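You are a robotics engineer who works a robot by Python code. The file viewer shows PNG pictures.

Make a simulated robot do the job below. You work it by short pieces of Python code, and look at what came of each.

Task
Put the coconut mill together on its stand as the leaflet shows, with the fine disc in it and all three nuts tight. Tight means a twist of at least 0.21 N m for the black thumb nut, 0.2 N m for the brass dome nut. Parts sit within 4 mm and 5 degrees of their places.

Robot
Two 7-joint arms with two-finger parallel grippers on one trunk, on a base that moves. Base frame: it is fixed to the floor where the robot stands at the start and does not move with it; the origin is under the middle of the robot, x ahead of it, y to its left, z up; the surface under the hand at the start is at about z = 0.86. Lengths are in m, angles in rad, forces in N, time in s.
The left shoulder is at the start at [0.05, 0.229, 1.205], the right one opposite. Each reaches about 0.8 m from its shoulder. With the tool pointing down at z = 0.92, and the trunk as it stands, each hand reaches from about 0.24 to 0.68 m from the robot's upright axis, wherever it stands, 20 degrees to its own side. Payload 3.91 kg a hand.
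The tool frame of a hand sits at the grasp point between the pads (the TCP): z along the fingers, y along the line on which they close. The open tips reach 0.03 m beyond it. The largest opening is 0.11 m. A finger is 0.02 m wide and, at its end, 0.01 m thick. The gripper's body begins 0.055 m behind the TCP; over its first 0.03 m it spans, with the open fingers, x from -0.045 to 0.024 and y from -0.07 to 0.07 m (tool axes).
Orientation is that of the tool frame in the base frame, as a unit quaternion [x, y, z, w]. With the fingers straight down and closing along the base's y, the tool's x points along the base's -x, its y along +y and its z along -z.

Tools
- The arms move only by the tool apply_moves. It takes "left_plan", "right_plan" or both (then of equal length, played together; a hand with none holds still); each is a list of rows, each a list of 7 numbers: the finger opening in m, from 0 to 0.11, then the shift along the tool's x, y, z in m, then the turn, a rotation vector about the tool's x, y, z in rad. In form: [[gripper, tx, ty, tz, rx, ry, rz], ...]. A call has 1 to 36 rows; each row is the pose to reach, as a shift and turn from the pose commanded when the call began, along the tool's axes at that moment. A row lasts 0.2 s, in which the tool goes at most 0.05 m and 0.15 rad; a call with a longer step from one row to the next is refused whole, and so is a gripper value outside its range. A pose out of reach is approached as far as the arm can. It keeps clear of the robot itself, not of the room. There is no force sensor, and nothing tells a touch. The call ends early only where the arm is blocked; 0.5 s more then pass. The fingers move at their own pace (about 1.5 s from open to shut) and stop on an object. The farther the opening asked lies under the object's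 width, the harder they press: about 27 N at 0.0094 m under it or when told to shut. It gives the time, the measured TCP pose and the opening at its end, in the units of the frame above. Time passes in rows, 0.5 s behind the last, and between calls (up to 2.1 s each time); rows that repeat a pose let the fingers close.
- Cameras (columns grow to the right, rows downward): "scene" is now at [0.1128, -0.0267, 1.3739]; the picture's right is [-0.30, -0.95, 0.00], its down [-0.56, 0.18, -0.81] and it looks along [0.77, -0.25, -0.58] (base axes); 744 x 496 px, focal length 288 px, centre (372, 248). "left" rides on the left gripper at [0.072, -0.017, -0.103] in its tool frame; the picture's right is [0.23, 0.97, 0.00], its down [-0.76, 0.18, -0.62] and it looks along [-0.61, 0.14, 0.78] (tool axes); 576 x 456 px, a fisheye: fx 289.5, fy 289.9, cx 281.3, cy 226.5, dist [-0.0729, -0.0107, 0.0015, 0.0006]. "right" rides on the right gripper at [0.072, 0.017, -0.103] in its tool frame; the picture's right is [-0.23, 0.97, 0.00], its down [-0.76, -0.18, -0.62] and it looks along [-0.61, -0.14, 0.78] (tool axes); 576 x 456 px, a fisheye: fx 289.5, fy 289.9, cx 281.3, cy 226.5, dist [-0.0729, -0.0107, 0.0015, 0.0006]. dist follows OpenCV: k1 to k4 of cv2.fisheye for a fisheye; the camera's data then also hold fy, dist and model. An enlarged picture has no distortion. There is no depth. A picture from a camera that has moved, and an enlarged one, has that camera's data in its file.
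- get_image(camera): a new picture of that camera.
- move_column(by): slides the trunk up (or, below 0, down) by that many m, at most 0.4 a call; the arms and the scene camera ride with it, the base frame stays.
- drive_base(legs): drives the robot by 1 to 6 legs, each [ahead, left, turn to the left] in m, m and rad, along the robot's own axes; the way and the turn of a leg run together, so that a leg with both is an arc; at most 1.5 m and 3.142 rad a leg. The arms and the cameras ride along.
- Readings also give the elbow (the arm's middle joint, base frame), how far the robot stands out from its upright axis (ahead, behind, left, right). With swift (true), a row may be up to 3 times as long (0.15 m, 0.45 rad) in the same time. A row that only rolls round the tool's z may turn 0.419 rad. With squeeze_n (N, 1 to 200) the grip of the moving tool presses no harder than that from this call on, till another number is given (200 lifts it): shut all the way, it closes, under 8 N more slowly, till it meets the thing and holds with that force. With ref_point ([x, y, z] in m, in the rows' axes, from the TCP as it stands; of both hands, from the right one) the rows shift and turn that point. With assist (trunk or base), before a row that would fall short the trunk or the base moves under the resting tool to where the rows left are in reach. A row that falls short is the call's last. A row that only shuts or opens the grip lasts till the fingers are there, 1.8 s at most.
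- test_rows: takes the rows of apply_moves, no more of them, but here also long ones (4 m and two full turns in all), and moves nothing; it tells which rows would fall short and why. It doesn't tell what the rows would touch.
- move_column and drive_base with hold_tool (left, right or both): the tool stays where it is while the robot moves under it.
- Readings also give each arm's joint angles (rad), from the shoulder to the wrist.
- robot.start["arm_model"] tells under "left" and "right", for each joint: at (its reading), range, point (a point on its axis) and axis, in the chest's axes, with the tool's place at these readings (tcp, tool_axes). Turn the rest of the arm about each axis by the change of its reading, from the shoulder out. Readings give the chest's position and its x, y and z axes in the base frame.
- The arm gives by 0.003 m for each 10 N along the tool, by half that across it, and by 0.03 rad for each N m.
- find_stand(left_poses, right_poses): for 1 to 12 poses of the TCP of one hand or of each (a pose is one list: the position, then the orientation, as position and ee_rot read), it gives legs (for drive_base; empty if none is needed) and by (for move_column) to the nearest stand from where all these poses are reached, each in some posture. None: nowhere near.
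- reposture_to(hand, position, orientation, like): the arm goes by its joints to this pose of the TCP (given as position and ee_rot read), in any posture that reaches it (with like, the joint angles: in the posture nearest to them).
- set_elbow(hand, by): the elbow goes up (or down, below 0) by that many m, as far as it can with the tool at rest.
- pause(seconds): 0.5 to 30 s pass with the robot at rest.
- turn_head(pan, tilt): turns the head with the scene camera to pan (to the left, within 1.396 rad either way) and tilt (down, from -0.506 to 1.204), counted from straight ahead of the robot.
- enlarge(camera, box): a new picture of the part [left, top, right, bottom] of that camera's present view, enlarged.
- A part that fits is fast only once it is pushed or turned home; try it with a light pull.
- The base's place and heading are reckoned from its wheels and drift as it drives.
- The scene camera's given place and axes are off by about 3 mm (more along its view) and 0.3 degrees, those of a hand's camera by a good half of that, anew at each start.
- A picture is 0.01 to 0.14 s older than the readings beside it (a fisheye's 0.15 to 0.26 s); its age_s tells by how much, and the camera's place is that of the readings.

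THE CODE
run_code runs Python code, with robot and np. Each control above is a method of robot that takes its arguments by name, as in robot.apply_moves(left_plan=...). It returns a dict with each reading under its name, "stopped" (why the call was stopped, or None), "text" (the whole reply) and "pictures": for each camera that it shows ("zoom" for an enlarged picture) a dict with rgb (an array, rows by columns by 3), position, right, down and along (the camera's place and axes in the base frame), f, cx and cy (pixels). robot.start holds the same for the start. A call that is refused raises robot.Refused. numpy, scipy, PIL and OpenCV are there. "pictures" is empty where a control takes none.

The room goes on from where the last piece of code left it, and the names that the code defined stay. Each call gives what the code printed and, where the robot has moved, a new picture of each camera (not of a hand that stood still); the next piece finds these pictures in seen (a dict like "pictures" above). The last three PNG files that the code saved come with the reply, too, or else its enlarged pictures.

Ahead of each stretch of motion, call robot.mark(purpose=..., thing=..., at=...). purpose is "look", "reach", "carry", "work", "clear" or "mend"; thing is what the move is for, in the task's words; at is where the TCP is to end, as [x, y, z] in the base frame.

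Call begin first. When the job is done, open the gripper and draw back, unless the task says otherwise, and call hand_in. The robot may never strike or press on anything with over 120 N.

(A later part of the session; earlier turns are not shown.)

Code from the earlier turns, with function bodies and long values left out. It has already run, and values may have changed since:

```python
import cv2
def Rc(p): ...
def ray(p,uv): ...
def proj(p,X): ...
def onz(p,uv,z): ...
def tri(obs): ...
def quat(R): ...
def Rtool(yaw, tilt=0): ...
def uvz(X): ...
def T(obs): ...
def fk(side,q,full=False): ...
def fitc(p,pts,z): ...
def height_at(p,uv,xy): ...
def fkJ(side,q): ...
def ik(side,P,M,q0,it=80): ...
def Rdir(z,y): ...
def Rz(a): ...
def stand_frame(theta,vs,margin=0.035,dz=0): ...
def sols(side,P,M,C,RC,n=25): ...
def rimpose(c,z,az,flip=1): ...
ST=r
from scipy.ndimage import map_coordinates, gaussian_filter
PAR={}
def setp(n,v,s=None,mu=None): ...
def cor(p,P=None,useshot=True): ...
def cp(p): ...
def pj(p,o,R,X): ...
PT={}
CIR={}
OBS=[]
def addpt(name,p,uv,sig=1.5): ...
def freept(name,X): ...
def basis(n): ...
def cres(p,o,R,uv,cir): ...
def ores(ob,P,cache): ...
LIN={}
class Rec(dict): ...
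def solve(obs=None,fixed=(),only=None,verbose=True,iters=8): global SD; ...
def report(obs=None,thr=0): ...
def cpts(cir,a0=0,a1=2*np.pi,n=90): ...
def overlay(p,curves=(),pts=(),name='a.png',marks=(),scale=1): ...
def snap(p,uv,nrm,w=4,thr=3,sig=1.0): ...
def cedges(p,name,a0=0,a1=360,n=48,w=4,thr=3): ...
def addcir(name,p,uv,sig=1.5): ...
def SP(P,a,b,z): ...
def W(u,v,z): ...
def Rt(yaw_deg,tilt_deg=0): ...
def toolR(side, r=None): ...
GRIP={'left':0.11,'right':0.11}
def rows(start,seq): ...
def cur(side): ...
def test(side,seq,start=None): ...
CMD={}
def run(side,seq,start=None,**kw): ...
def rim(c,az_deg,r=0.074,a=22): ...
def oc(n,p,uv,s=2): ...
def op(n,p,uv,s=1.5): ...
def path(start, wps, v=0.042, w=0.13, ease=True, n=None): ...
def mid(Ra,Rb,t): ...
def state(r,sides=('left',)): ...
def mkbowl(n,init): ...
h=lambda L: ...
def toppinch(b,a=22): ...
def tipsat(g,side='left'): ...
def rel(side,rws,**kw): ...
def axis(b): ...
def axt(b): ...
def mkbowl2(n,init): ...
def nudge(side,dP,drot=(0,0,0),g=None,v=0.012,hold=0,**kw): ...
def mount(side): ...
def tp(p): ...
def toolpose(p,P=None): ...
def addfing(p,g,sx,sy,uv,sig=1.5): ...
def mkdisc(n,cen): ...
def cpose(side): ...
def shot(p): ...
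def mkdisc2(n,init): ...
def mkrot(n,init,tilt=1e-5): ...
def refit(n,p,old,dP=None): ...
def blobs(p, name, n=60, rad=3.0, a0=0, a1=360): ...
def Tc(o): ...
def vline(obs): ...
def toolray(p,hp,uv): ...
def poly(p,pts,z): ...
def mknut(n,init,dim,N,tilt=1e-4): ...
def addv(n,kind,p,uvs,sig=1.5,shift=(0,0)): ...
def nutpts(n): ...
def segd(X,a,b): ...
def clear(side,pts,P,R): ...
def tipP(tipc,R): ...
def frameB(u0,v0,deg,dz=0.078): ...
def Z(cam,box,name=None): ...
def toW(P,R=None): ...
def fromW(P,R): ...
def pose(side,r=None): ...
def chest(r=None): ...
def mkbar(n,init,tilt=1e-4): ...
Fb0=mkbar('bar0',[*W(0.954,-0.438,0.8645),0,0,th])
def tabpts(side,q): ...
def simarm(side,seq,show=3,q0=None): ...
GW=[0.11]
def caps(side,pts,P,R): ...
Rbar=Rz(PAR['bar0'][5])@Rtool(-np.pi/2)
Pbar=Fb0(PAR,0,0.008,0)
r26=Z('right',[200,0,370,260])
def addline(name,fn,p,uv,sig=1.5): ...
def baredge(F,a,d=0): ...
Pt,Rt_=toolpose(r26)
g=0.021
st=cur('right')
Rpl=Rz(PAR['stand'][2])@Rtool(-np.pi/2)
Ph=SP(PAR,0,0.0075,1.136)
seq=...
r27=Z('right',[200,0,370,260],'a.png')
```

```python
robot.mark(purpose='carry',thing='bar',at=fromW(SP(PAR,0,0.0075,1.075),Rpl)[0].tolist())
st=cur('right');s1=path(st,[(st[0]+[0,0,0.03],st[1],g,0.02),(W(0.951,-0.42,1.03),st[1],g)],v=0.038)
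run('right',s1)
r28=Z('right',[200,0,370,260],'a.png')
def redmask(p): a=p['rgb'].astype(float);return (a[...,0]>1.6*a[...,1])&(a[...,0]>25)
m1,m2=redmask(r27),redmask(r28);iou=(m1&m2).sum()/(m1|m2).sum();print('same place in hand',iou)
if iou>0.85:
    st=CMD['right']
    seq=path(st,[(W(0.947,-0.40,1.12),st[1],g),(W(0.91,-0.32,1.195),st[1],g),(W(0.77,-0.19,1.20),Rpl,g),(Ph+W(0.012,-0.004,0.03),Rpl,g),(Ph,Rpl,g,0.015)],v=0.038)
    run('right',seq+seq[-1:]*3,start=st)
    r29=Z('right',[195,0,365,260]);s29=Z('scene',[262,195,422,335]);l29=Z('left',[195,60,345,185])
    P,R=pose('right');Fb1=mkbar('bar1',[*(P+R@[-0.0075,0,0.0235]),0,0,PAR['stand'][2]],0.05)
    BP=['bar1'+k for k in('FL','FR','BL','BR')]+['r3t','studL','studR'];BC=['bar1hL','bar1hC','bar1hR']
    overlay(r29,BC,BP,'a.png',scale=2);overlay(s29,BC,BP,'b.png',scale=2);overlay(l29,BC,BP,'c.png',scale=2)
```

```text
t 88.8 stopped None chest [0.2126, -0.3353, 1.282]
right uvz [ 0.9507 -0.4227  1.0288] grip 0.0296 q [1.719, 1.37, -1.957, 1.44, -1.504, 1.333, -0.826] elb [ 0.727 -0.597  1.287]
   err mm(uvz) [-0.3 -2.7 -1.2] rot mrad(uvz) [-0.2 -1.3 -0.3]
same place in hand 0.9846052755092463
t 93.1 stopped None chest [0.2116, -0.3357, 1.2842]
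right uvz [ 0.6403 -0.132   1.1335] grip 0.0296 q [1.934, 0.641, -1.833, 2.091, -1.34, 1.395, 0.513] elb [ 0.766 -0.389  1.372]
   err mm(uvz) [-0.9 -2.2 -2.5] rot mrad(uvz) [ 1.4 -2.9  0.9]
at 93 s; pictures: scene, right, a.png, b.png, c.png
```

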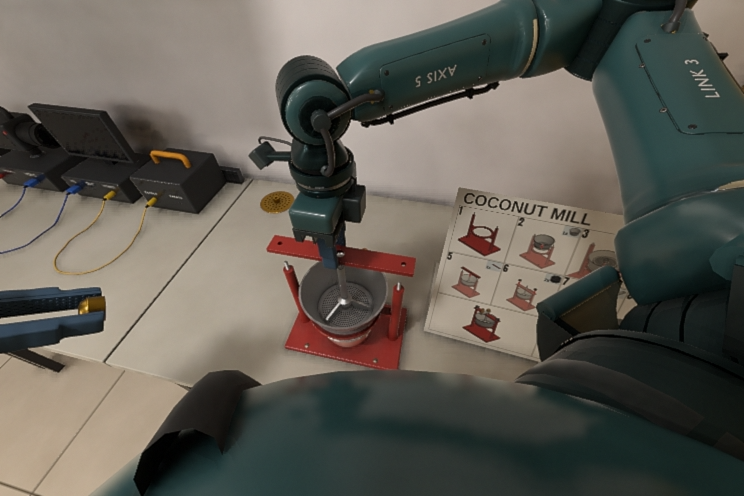

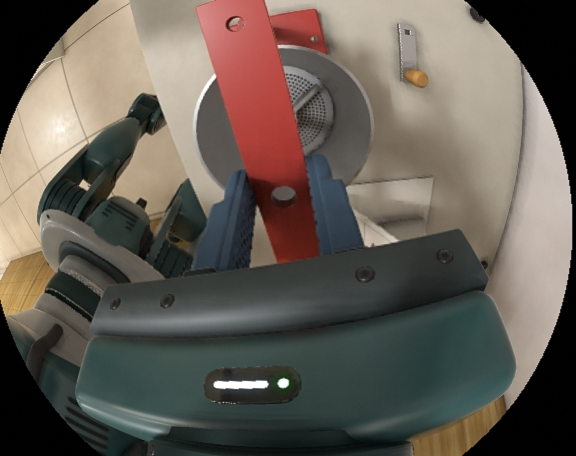

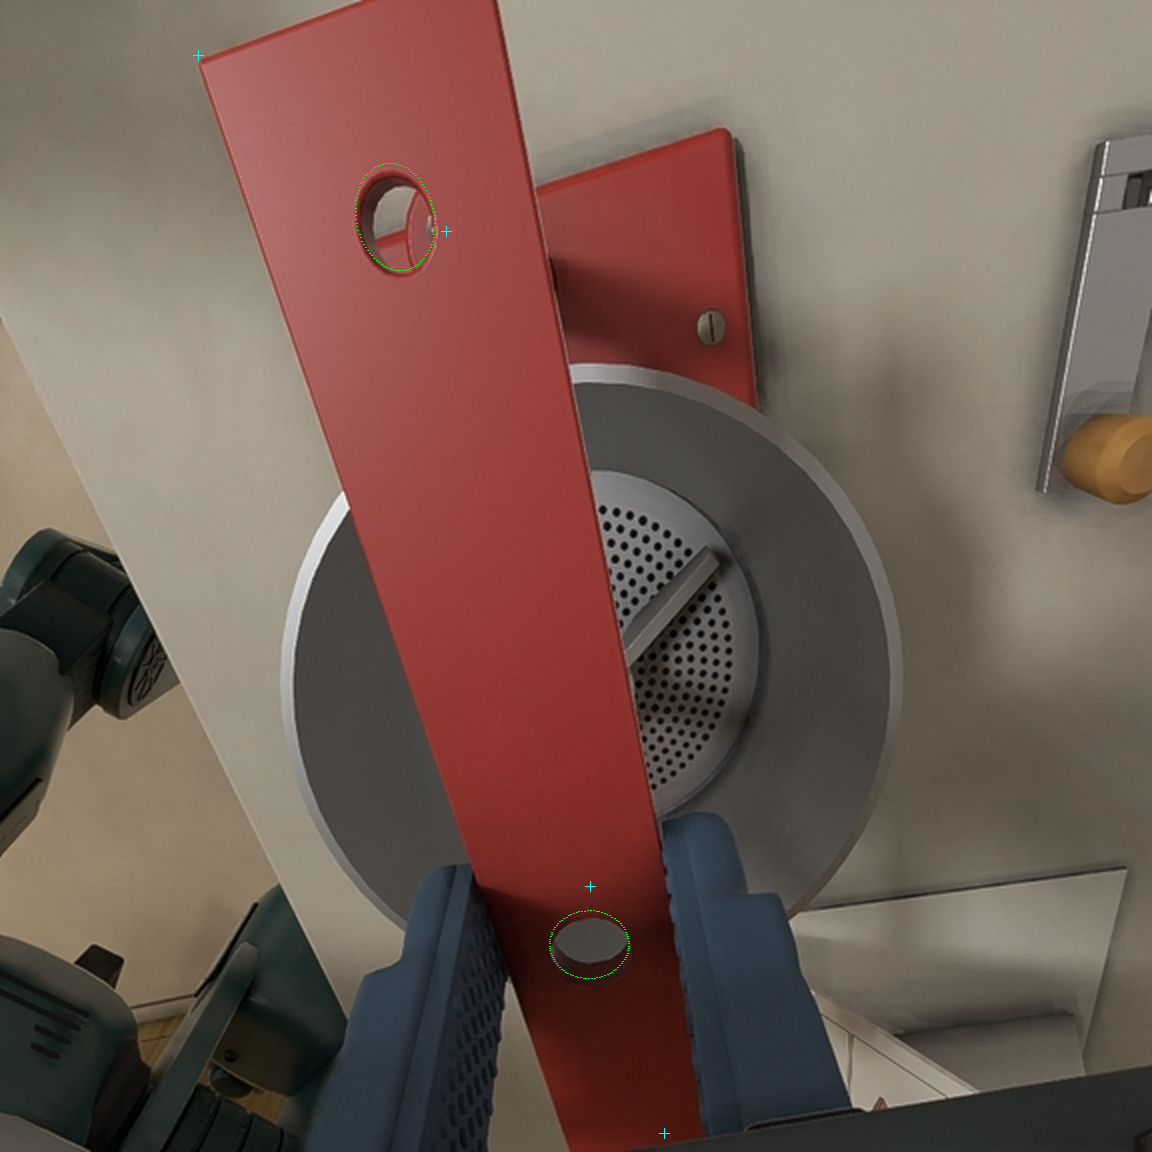

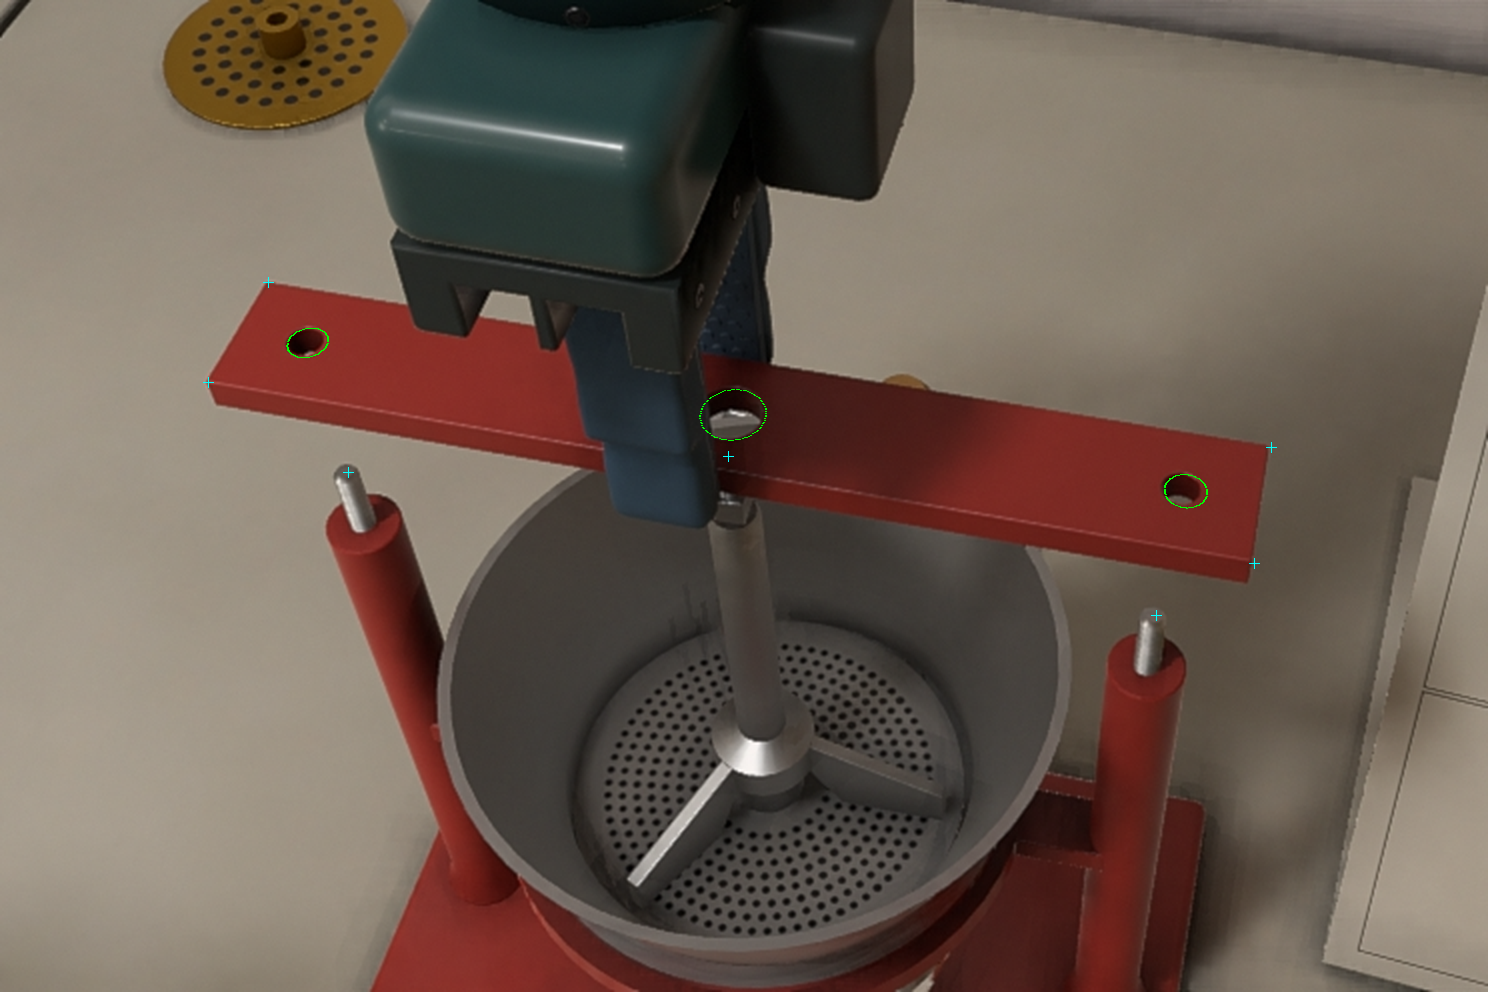

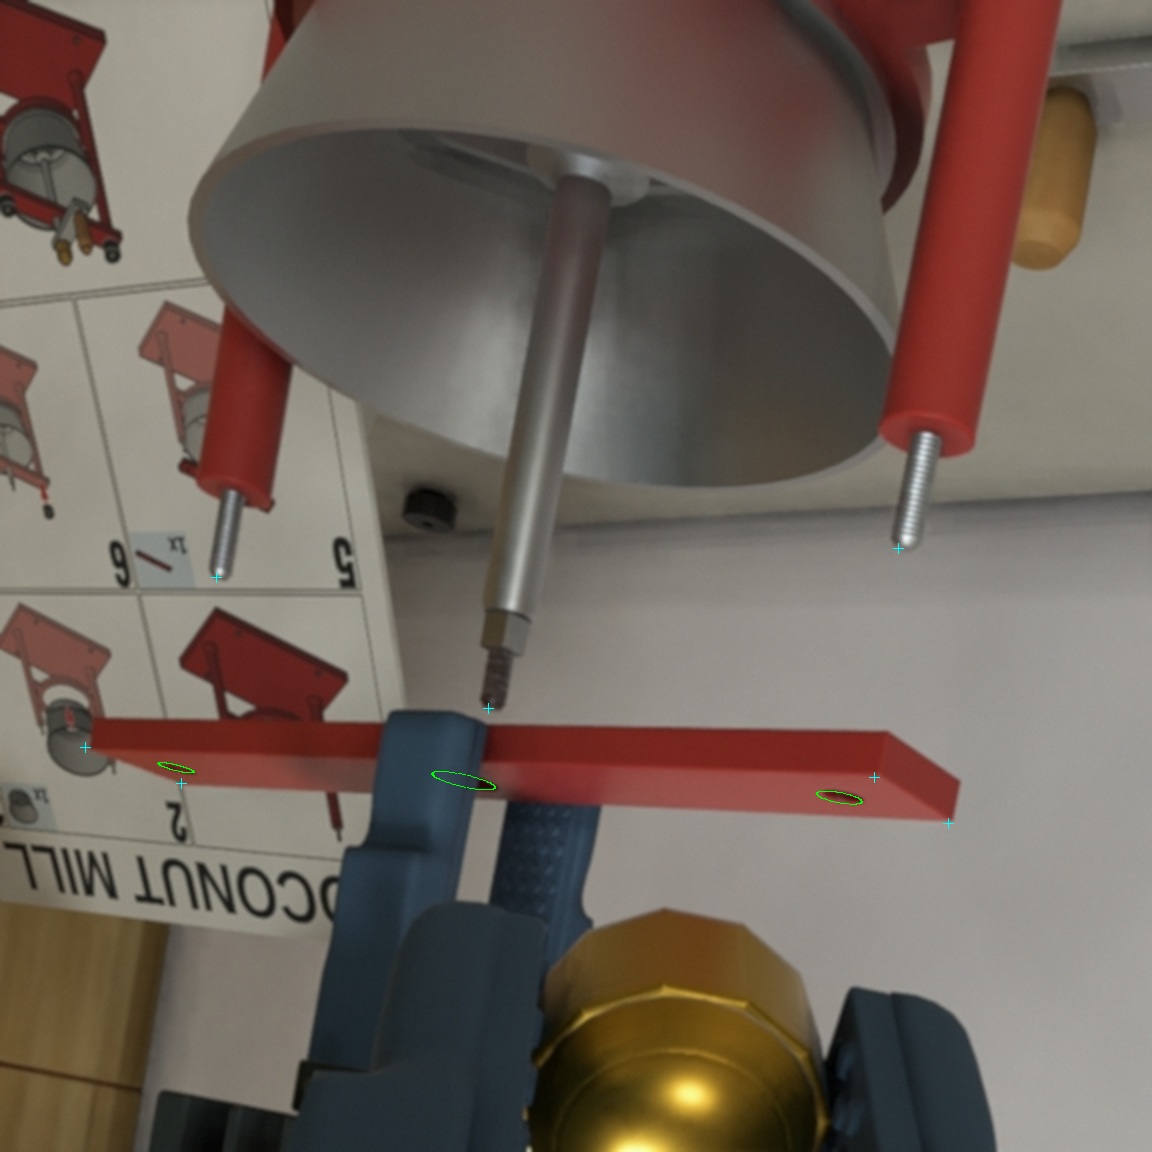

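```python
for k,uv in dict(L=(396,223),C=(590,950),FL=(199,63)).items(): addpt('bar1'+k,r29,h(uv))
addline('bar1F',baredge(Fb1,-1),r29,h([(260,250),(346,491),(470,864),(568,1150)]));addline('bar1B',baredge(Fb1,1),r29,h([(497,5),(540,200),(592,475),(660,825)]))
addpt('scBL',r29,h((711,327)),1.2);addcir('b7o',r29,h([(281,680),(297,570),(345,491),(310,800),(400,923),(600,364),(700,381),(800,446),(875,560),(902,690),(875,815),(810,900)]),1.5);addcir('d2d',r29,blobs(r29,'d2d'),1.5)
for k,uv in dict(L=(307,342),C=(733,414),R=(1184,490),BL=(268,283),FL=(209,380),BR=(1269,447),FR=(1250,562),FRb=(1247,582),FLb=(216,403)).items(): addpt('bar1'+k,s29,h(uv),1.2)
for n,uv in dict(studL=(346,470),studR=(1153,614)).items(): addpt(n,s29,h(uv),1.2)
addcir('postLc',s29,h([(327,528),(337,507),(385,495),(400,514),(362,553)]));addcir('postRc',s29,h([(1108,664),(1125,640),(1175,644),(1186,670),(1146,700)]));addcir('d2d',s29,blobs(s29,'d2d'),1.2)
for k,uv in dict(FL=(882,774),BL=(953,821),FLb=(888,733),BLb=(959,782),FR=(90,747),FRb=(93,718),L=(842,796),R=(178,767)).items(): addpt('bar1'+k,l29,h(uv),1.5)
for n,uv in dict(studL=(904,545),studR=(219,577),r3t=(492,707),postL=(927,436),postR=(234,492)).items(): addpt(n,l29,h(uv),1.5)
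solve(iters=7,verbose=False);report([o for o in OBS if any(o[2] is q for q in(l29,s29,r29))],1.0)
for k in('bar1','bardim','r3','stand','stdim'):print(k,PAR[k],SD[k]*1000)
def baroff(n):
    for k,t in dict(L='studL',C='r3t',R='studR').items(): print(k,(uvz(PT[n+k](PAR)-PT[t](PAR))*1000).round(1))
baroff('bar1')
```

```text
l bar1F right 449 n 4 rms px 1.08 mean -0.82
l bar1B right 449 n 4 rms px 1.47 mean 1.10
c b7o right 449 n 12 rms px 1.94 mean 0.14
p bar1FL left 916 n 2 rms px 1.25 [-1.7  0.4]
bar1 [ 0.5884 -0.2891  1.1099  0.0072 -0.0001 -0.2483] [ 0.3962  0.4264  0.6073 12.5846  4.2735  2.6451]
bardim [0.1098 0.0149 0.0942 0.0042 0.0068 0.0071] [0.1827 0.0836 0.1801 0.1111 0.1954 0.3314]
r3 [ 0.5898 -0.2868  1.0941 -0.002   0.0004 -1.8092] [0.3893 0.4637 0.6031 2.5386 2.9103 5.6548]
stand [ 0.5896 -0.287  -0.2484] [0.3301 0.3538 1.4969]
stdim [0.094  0.0702 0.0573 0.8714 1.0439 1.064  0.9659 0.0686 0.0567] [0.1338 0.1513 0.1956 0.6869 0.5554 0.5422 0.6643 0.2477 0.2047]
L [-0.7 -2.1 45.8]
C [-0.8 -2.6 15.7]
R [-0.6 -2.5 46.1]
at 93 s; pictures: none, as the robot has not moved
```

```python
d=SP(PAR,0,0,0)*0.5+0.5*PAR['r3'][:3]-PAR['bar1'][:3];d[2]=0;st=CMD['right']
seq=path(st,[(st[0]+d+[0,0,-0.008],st[1],g,0.005),(st[0]+d+[0,0,-0.025],st[1],g,0.007)])
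run('right',seq+seq[-1:]*3,start=st)
def barshots(n,prev,dP):
    global rB_,sB_,lB_
    rB_=Z('right',[195,0,365,260]);sB_=Z('scene',[262,195,422,335]);lB_=Z('left',[195,60,345,185])
    F=mkbar(n,PAR[prev]+np.r_[dP,0,0,0],0.05)
    BP=[n+k for k in('FL','FR','BL','BR')]+['r3t','studL','studR'];BC=[n+'hL',n+'hC',n+'hR']
    overlay(rB_,BC,BP,'a.png',scale=2);overlay(sB_,BC,BP,'b.png',scale=2);overlay(lB_,BC,BP,'c.png',scale=2);return F
Fb2=barshots('bar2','bar1',d+[0,0,-0.025])
```

```text
t 95.1 stopped None chest [0.2116, -0.3358, 1.2842]
right uvz [ 0.6427 -0.1282  1.1091] grip 0.0296 q [1.885, 0.628, -1.864, 2.084, -1.401, 1.356, 0.52] elb [ 0.771 -0.384  1.358]
   err mm(uvz) [ 0.7 -0.9 -1.9] rot mrad(uvz) [ 2.5 -2.3  2.5]
at 95 s; pictures: scene, right, a.png, b.png, c.png
```

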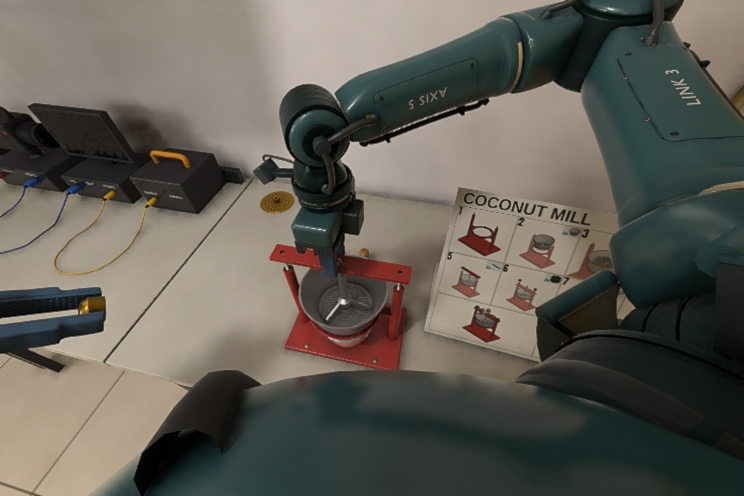

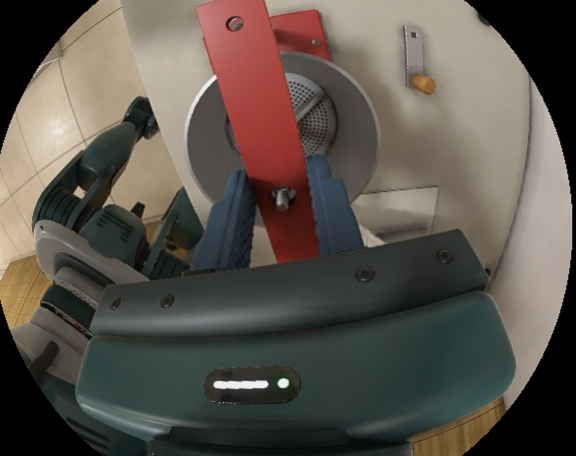

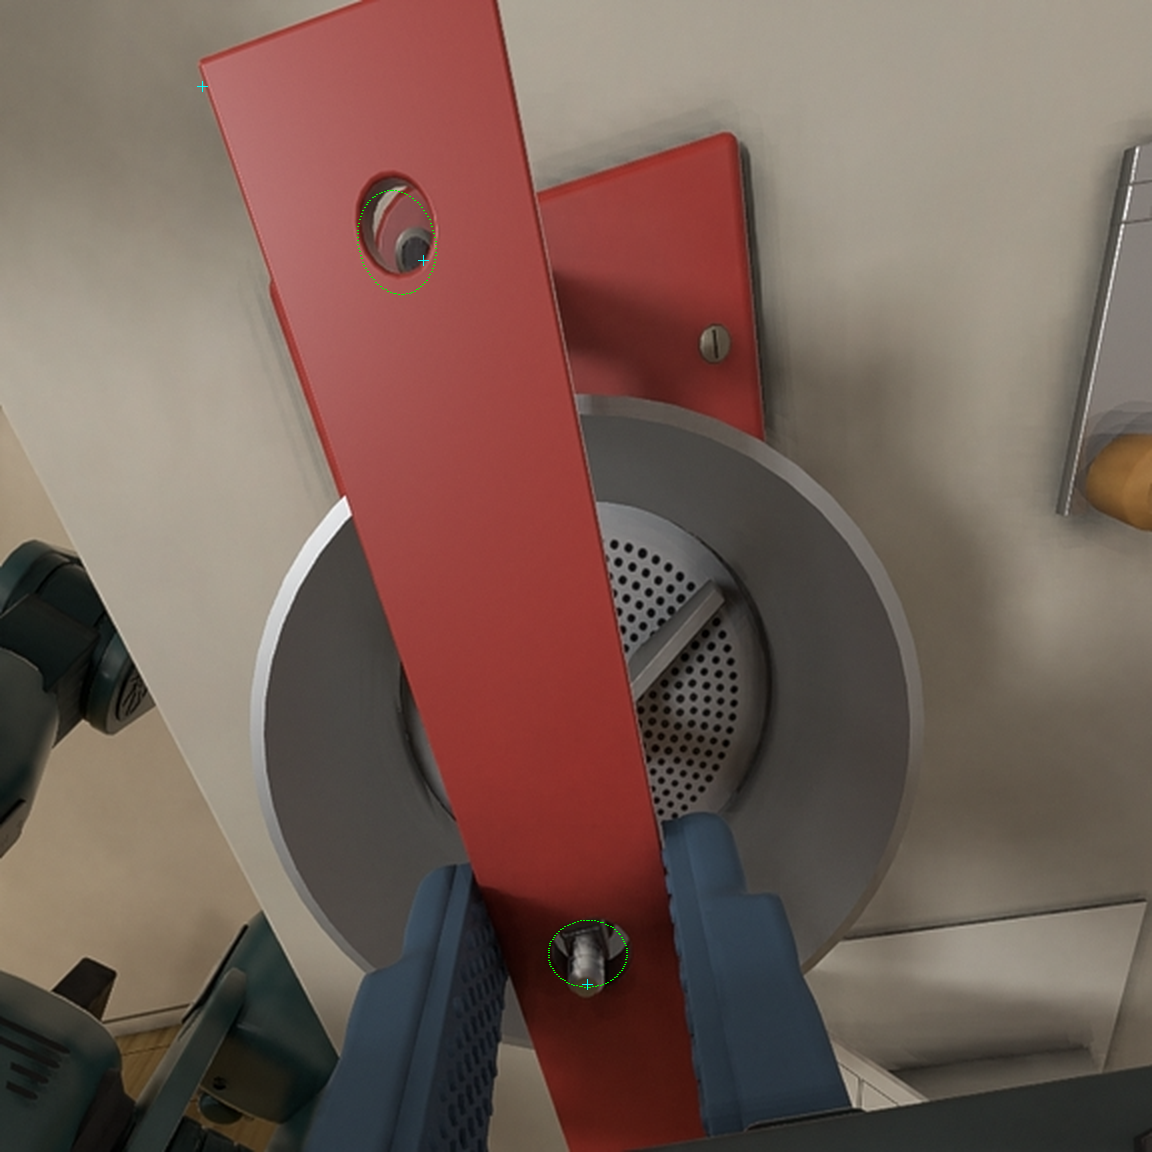

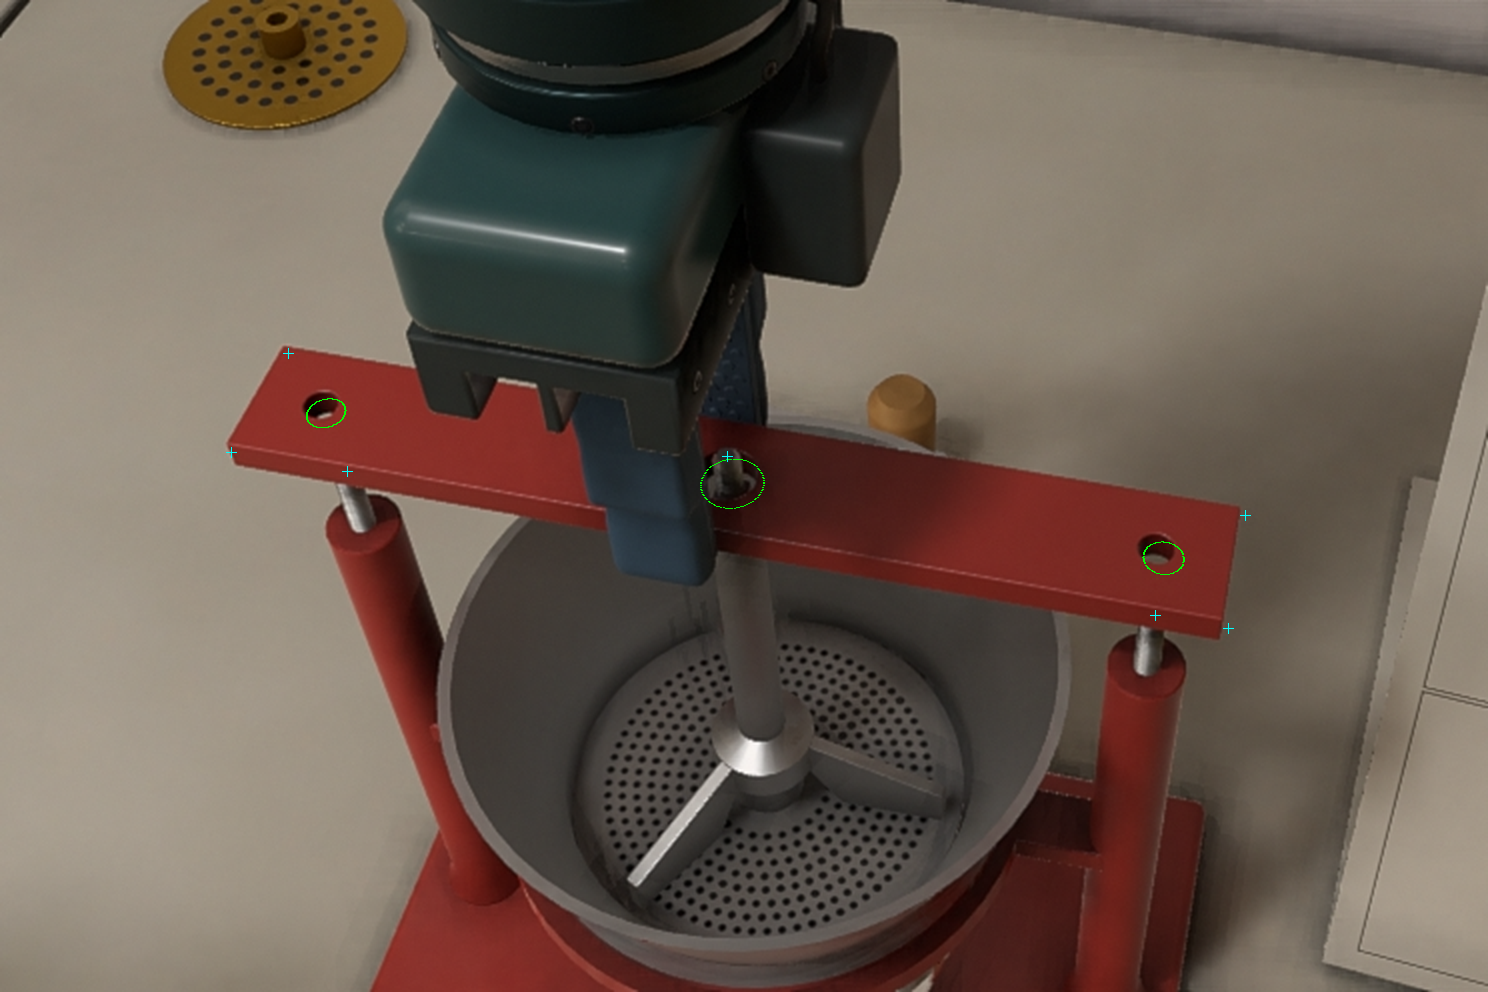

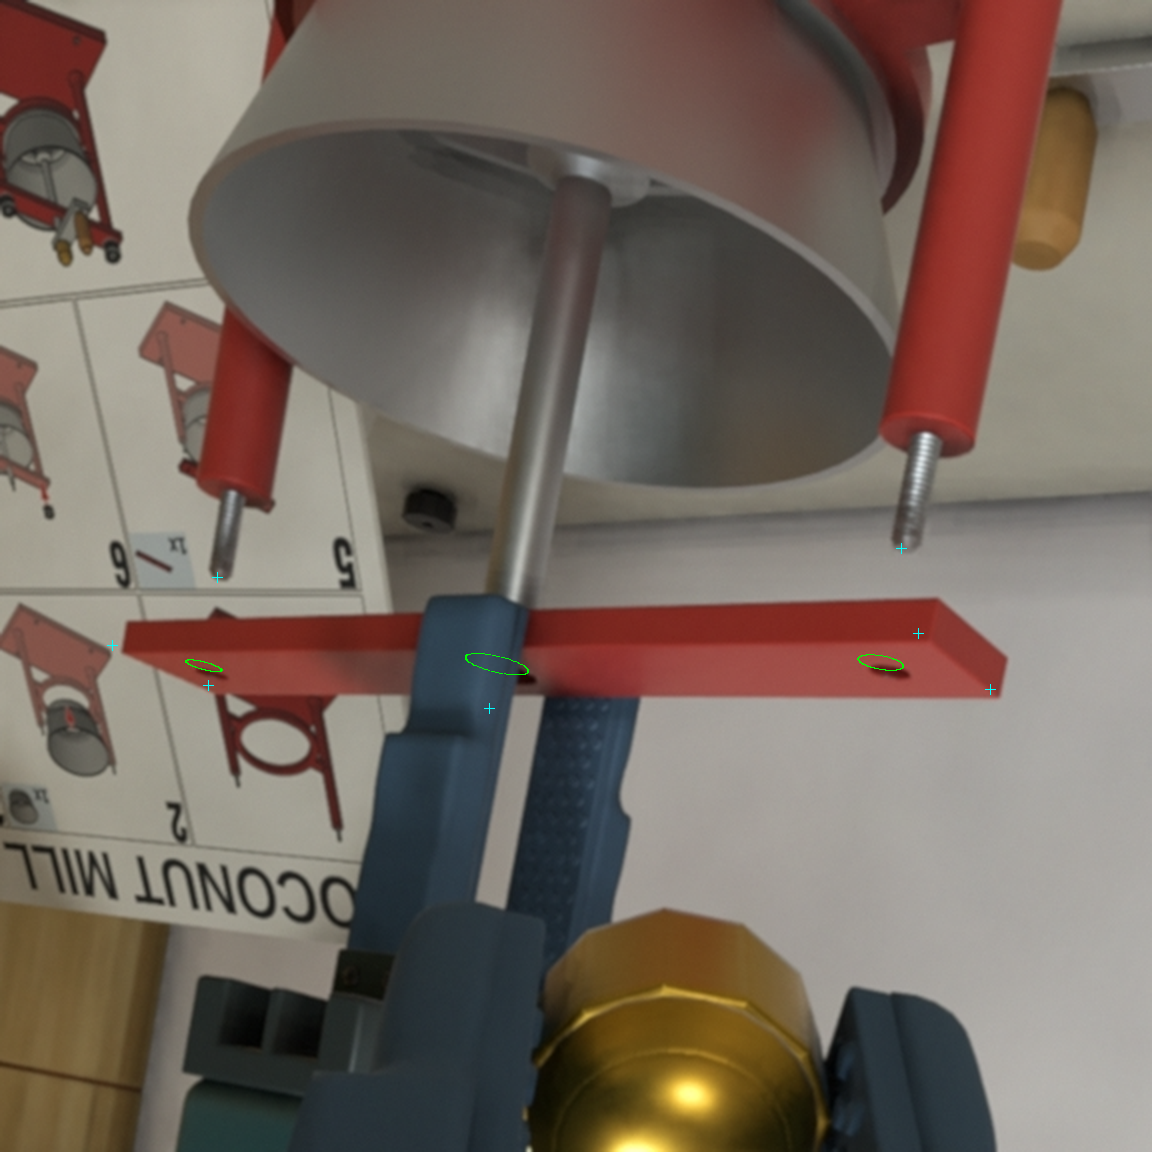

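```python
def bar_inhand(n,F,p):
    for k,uv in dict(L=(396,223),C=(590,950),FL=(199,63)).items(): addpt(n+k,p,h(uv))
    addline(n+'F',baredge(F,-1),p,h([(260,250),(346,491),(470,864),(568,1150)]));addline(n+'B',baredge(F,1),p,h([(497,5),(540,200),(592,475),(660,825)]))
def static_sl(s,l):
    addcir('postLc',s,h([(327,528),(337,507),(385,495),(400,514),(362,553)]));addcir('postRc',s,h([(1108,664),(1125,640),(1175,644),(1186,670),(1146,700)]));addcir('d2d',s,blobs(s,'d2d'),1.2)
    for n,uv in dict(studL=(904,545),studR=(219,577),postL=(927,436),postR=(234,492)).items(): addpt(n,l,h(uv),1.5)
bar_inhand('bar2',Fb2,rB_);static_sl(sB_,lB_)
addpt('scBL',rB_,h((715,344)),1.2);addpt('studL',rB_,h((415,251)),1.2);addpt('r3t',rB_,h((587,987)),2);addcir('d2d',rB_,blobs(rB_,'d2d'),1.5)
for k,uv in dict(L=(322,405),R=(1157,549),BL=(284,347),FL=(227,442),BR=(1239,508),FR=(1222,619),FRb=(1219,638),FLb=(236,463)).items(): addpt('bar2'+k,sB_,h(uv),1.2)
addpt('r3t',sB_,h((728,456)),2)
for k,uv in dict(FL=(932,641),BL=(1000,697),FLb=(937,598),BLb=(1007,658),FR=(123,652),FRb=(127,622),L=(889,672),R=(211,673)).items(): addpt('bar2'+k,lB_,h(uv),1.5)
solve(iters=6,verbose=False);report([o for o in OBS if any(o[2] is q for q in(lB_,sB_,rB_))],1.1)
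print(PAR['bar2'],PAR['bardim']);baroff('bar2')
```

```text
l bar2B right 449 n 4 rms px 1.33 mean 0.86
p studL right 449 n 2 rms px 1.25 [0.7 1.6]
p r3t right 449 n 2 rms px 1.11 [-1.1 -1.2]
p bar2FL left 916 n 2 rms px 1.26 [-1.8  0.2]
[ 0.5915 -0.2864  1.0859  0.0091 -0.0005 -0.2473] [0.1098 0.0149 0.0942 0.0042 0.0068 0.0071]
L [ 1.6  1.1 21.8]
C [ 1.4  0.9 -8.2]
R [ 1.8  1.  22.1]
at 95 s; pictures: none, as the robot has not moved
```

```python
def gray(p):
    if '_gr' not in p: p['_gr']=gaussian_filter(p['rgb'].astype(np.float32),(0.7,0.7,0))
    return p['_gr']
def match(a,uv,b,guess,hw=9,sr=12):
    A,B=gray(a),gray(b);T_=cv2.getRectSubPix(A,(2*hw+1,2*hw+1),tuple(map(float,uv)));S_=cv2.getRectSubPix(B,(2*(hw+sr)+1,2*(hw+sr)+1),tuple(map(float,guess)))
    m=cv2.matchTemplate(S_,T_,cv2.TM_CCOEFF_NORMED);yy,xx=np.mgrid[-sr:sr+1,-sr:sr+1];m2=m-0.03*(xx**2+yy**2)/sr**2;y,x=np.unravel_index(np.argmax(m2),m.shape)
    if x in(0,2*sr) or y in(0,2*sr): return None,0
    f=lambda a,b,c:np.clip(0.5*(a-c)/(a-2*b+c-1e-9),-.5,.5)
    return np.array(guess)+[x-sr+f(*m2[y,x-1:x+2]),y-sr+f(*m2[y-1:y+2,x])],m[y,x]
def track(a,b,old=None,new=None,thr=0.88,sr=10,skip=()):
    n_=0;qa,qb=cp(a),cp(b)
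    for kind,name,p,uv,sig in list(OBS):
        if p is not a or kind=='l' or name in skip: continue
        nn=name.replace(old,new) if old and name.startswith(old) else name
        if kind=='p':
            gs=uv+proj(qb,PT[nn](PAR))-proj(qa,PT[name](PAR));m,s=match(a,uv,b,gs,sr=sr)
            if s>thr: addpt(nn,b,m,sig);n_+=1
        elif name=='d2d': 
            bl=blobs(b,'d2d')
            if len(bl)>5: addcir('d2d',b,bl,sig);n_+=1
        else:
            sh=proj(qb,CIR[nn](PAR)[0])-proj(qa,CIR[name](PAR)[0]);ms=[match(a,u,b,u+sh,sr=sr) for u in uv];ms=[m for m,s in ms if s>thr]
            if len(ms)>2: addcir(nn,b,ms,sig);n_+=1
    return n_
def lsolve(pics,names):
    ks={shot(p) for p in pics}|set(names)
    solve([o for o in OBS if any(o[2] is q for q in pics)],only=lambda n:n in ks,verbose=False,iters=7)
def barstep(n,prev,dP,show=False):
    global rB_,sB_,lB_
    old=(rB_,sB_,lB_);rB_=Z('right',[195,0,365,260]);sB_=Z('scene',[262,195,422,335]);lB_=Z('left',[195,60,345,185])
    F=mkbar(n,PAR[prev]+np.r_[dP,0,0,0],0.05)
    print('tracked',[track(a,b,prev,n) for a,b in zip(old,(rB_,sB_,lB_))]);lsolve((rB_,sB_,lB_),[n]);report([o for o in OBS if any(o[2] is q for q in(lB_,sB_,rB_))],1.5)
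    print(PAR[n]);baroff(n)
    BP=[n+k for k in('FL','FR','BL','BR')]+['r3t','studL','studR'];BC=[n+'hL',n+'hC',n+'hR']
    overlay(rB_,BC,BP,'a.png');overlay(sB_,BC,BP,'b.png');overlay(lB_,BC,BP,'c.png');return F
d=np.r_[(SP(PAR,0,0,0)*0.5+0.5*PAR['r3'][:3]-PAR['bar2'][:3])[:2],-0.002]
nudge('right',d,v=0.0015,hold=3)
Fb3=barstep('bar3','bar2',d)
```

```text
t 96.2 stopped None chest [0.2116, -0.3358, 1.2842]
right uvz [ 0.6416 -0.1292  1.107 ] grip 0.0296 q [1.881, 0.63, -1.868, 2.091, -1.408, 1.353, 0.527] elb [ 0.771 -0.384  1.357]
   err mm(uvz) [ 1.2 -0.9 -2. ] rot mrad(uvz) [ 2.7 -1.   1. ]
tracked [5, 12, 11]
c postRc scene 1021 n 4 rms px 1.53 mean -0.84
p bar3R left 916 n 2 rms px 1.84 [2.6 0.1]
[ 0.59   -0.2871  1.0832  0.0121 -0.0004 -0.2471]
L [ 0.3  0.1 19. ]
C [  0.1  -0.1 -11. ]
R [ 0.5 -0.1 19.5]
at 96 s; pictures: scene, a.png, b.png, c.png
```

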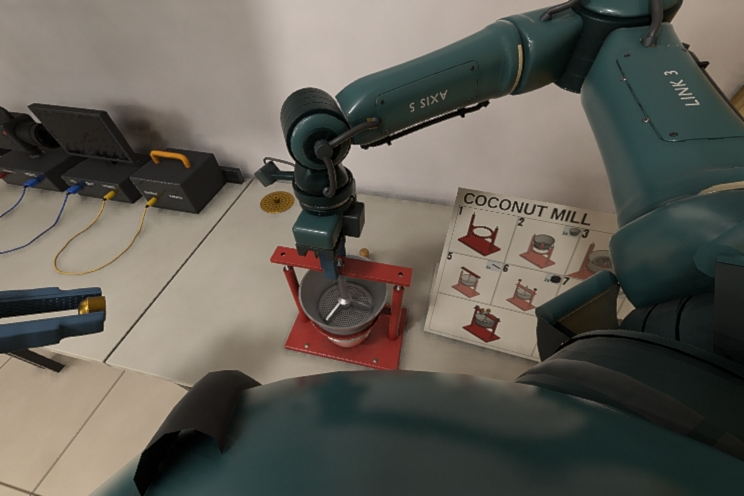

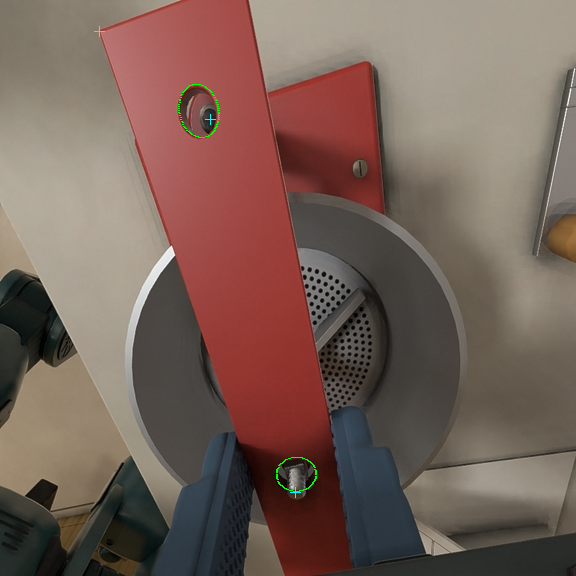

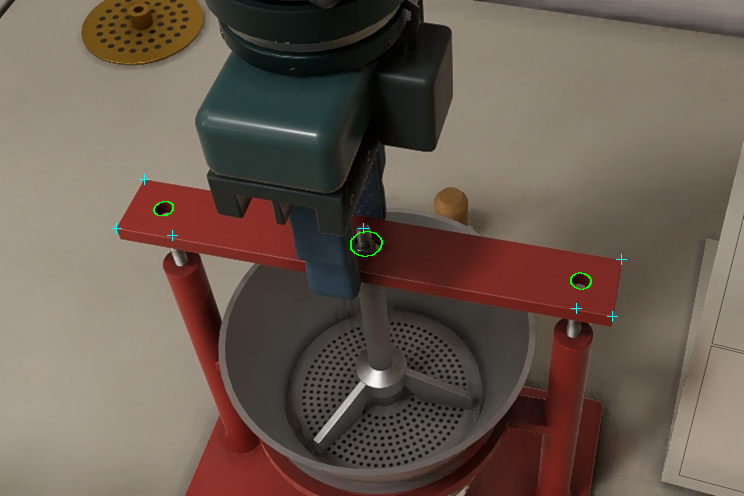

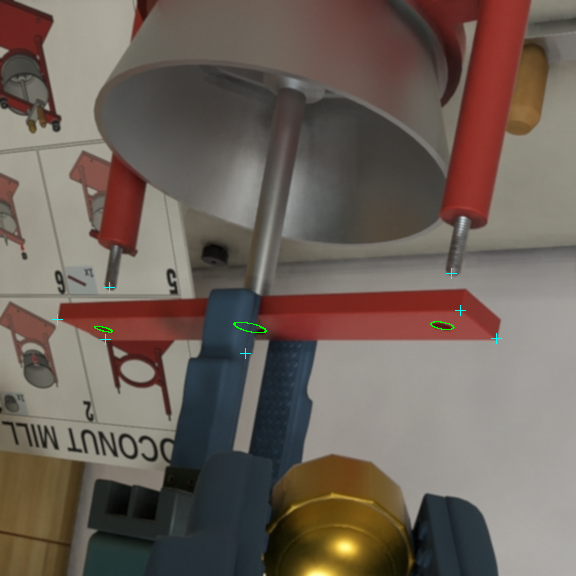

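```python
d=W(-0.0003,0,-0.0165)
nudge('right',d,v=0.004,hold=1)
Fb4=barstep('bar4','bar3',d)
```

```text
t 97.7 stopped None chest [0.2116, -0.3358, 1.2842]
right uvz [ 0.6411 -0.1291  1.0907] grip 0.0296 q [1.848, 0.621, -1.888, 2.091, -1.452, 1.326, 0.539] elb [ 0.771 -0.38   1.348]
   err mm(uvz) [ 0.9 -0.8 -1.8] rot mrad(uvz) [ 2.1 -2.1  1.4]
tracked [4, 7, 6]
[ 0.5889 -0.2861  1.0673  0.0169  0.0035 -0.2533]
L [-0.4  0.7  2.7]
C [ -1.1   0.6 -26.8]
R [-1.3  0.6  4.1]
at 98 s; pictures: scene, right, a.png, b.png, c.png
```

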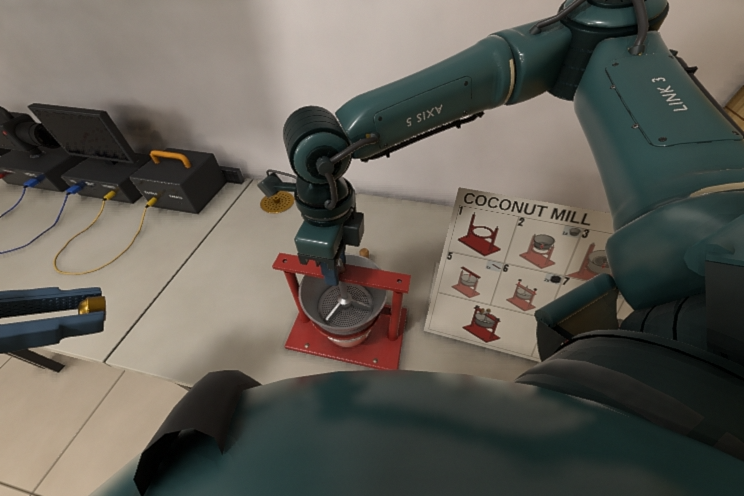

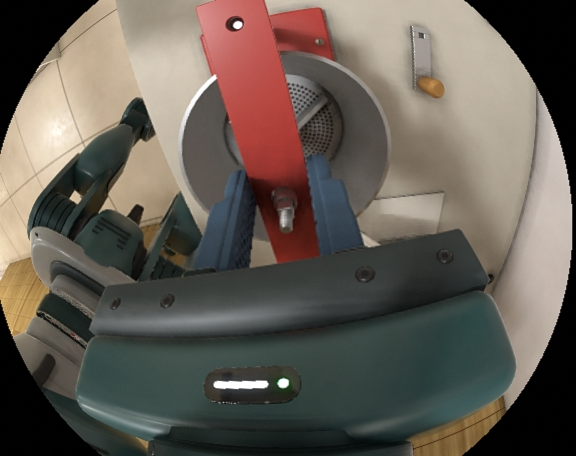

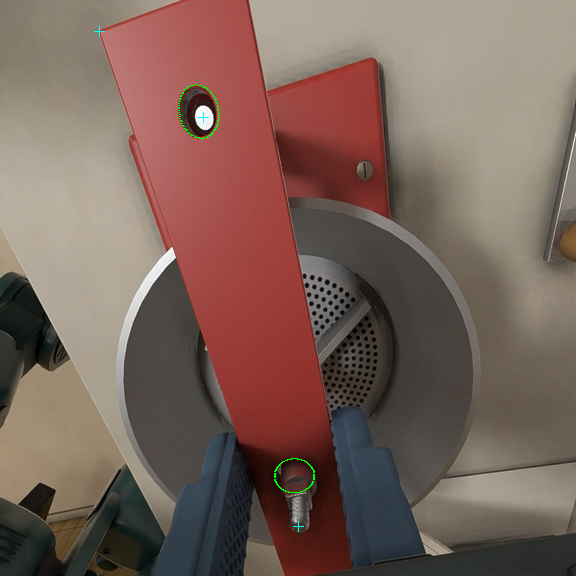

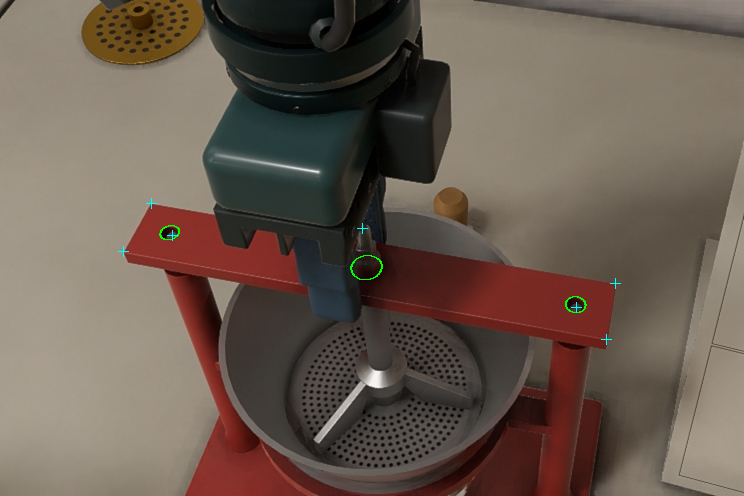

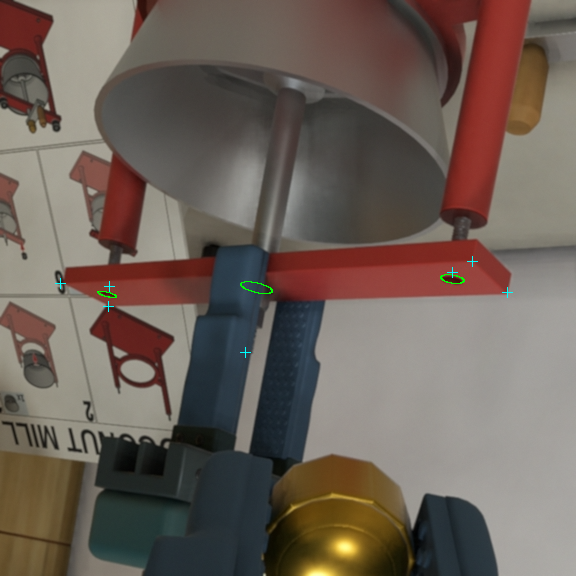

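```python
print(CMD.keys(),GRIP)
print(uvz(CMD['right'][0]))
print({k:np.round(v,4) for k,v in PAR.items() if k in ['n1','n2','bar4','r3','baseB','nutdim','domedim','pt_sq']})
```

```text
dict_keys(['right']) {'left': 0.018, 'right': 0.021}
[ 0.6401 -0.1283  1.0925]
{'pt_sq': array([ 0.7889, -0.2624,  0.8675]), 'r3': array([ 0.5899, -0.2869,  1.0941, -0.0016, -0.0007, -1.8092]), 'domedim': array([0.0124, 0.0125]), 'nutdim': array([0.0139, 0.0109, 0.003 ]), 'n1': array([ 0.9434, -0.2482,  0.8741,  0.    , -0.    , -0.0888]), 'baseB': array([ 0.0059,  0.0005, -0.018 ]), 'n2': array([ 0.8727, -0.8141,  0.8749,  0.    ,  0.    , -0.242 ]), 'bar4': array([ 0.5889, -0.2861,  1.0673,  0.0169,  0.0035, -0.2533])}
at 98 s; pictures: none, as the robot has not moved
```

```python
dP=W(0.0006,-0.0005,-0.0172)
robot.mark(purpose='carry',thing='red bar',at=list(map(float,fromW(CMD['right'][0]+dP,CMD['right'][1])[0])))
r=nudge('right',dP,v=0.005,hold=2)
barstep('bar5','bar4',W(0.0006,-0.0005,-0.0163));print(uvz(pose('right')[0]),uvz(CMD['right'][0]))
```

```text
t 99.4 stopped None chest [0.2114, -0.3359, 1.2843]
right uvz [ 0.6405 -0.1296  1.076 ] grip 0.0296 q [1.819, 0.62, -1.908, 2.091, -1.491, 1.306, 0.548] elb [ 0.776 -0.376  1.345]
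   err mm(uvz) [-0.2 -0.8  0.7] rot mrad(uvz) [ 2.  -0.3  1.1]
tracked [4, 7, 2]
p r3t right 449 n 2 rms px 1.59 [-1.4 -1.8]
[ 0.5891 -0.287   1.0521  0.0263 -0.003  -0.2504]
L [ -0.3  -0.  -12.1]
C [ -0.7  -0.2 -42. ]
R [ -0.7  -0.2 -11.4]
[ 0.6405 -0.1296  1.076 ] [ 0.6407 -0.1288  1.0753]
at 99 s; pictures: scene, right, a.png, b.png, c.png
```

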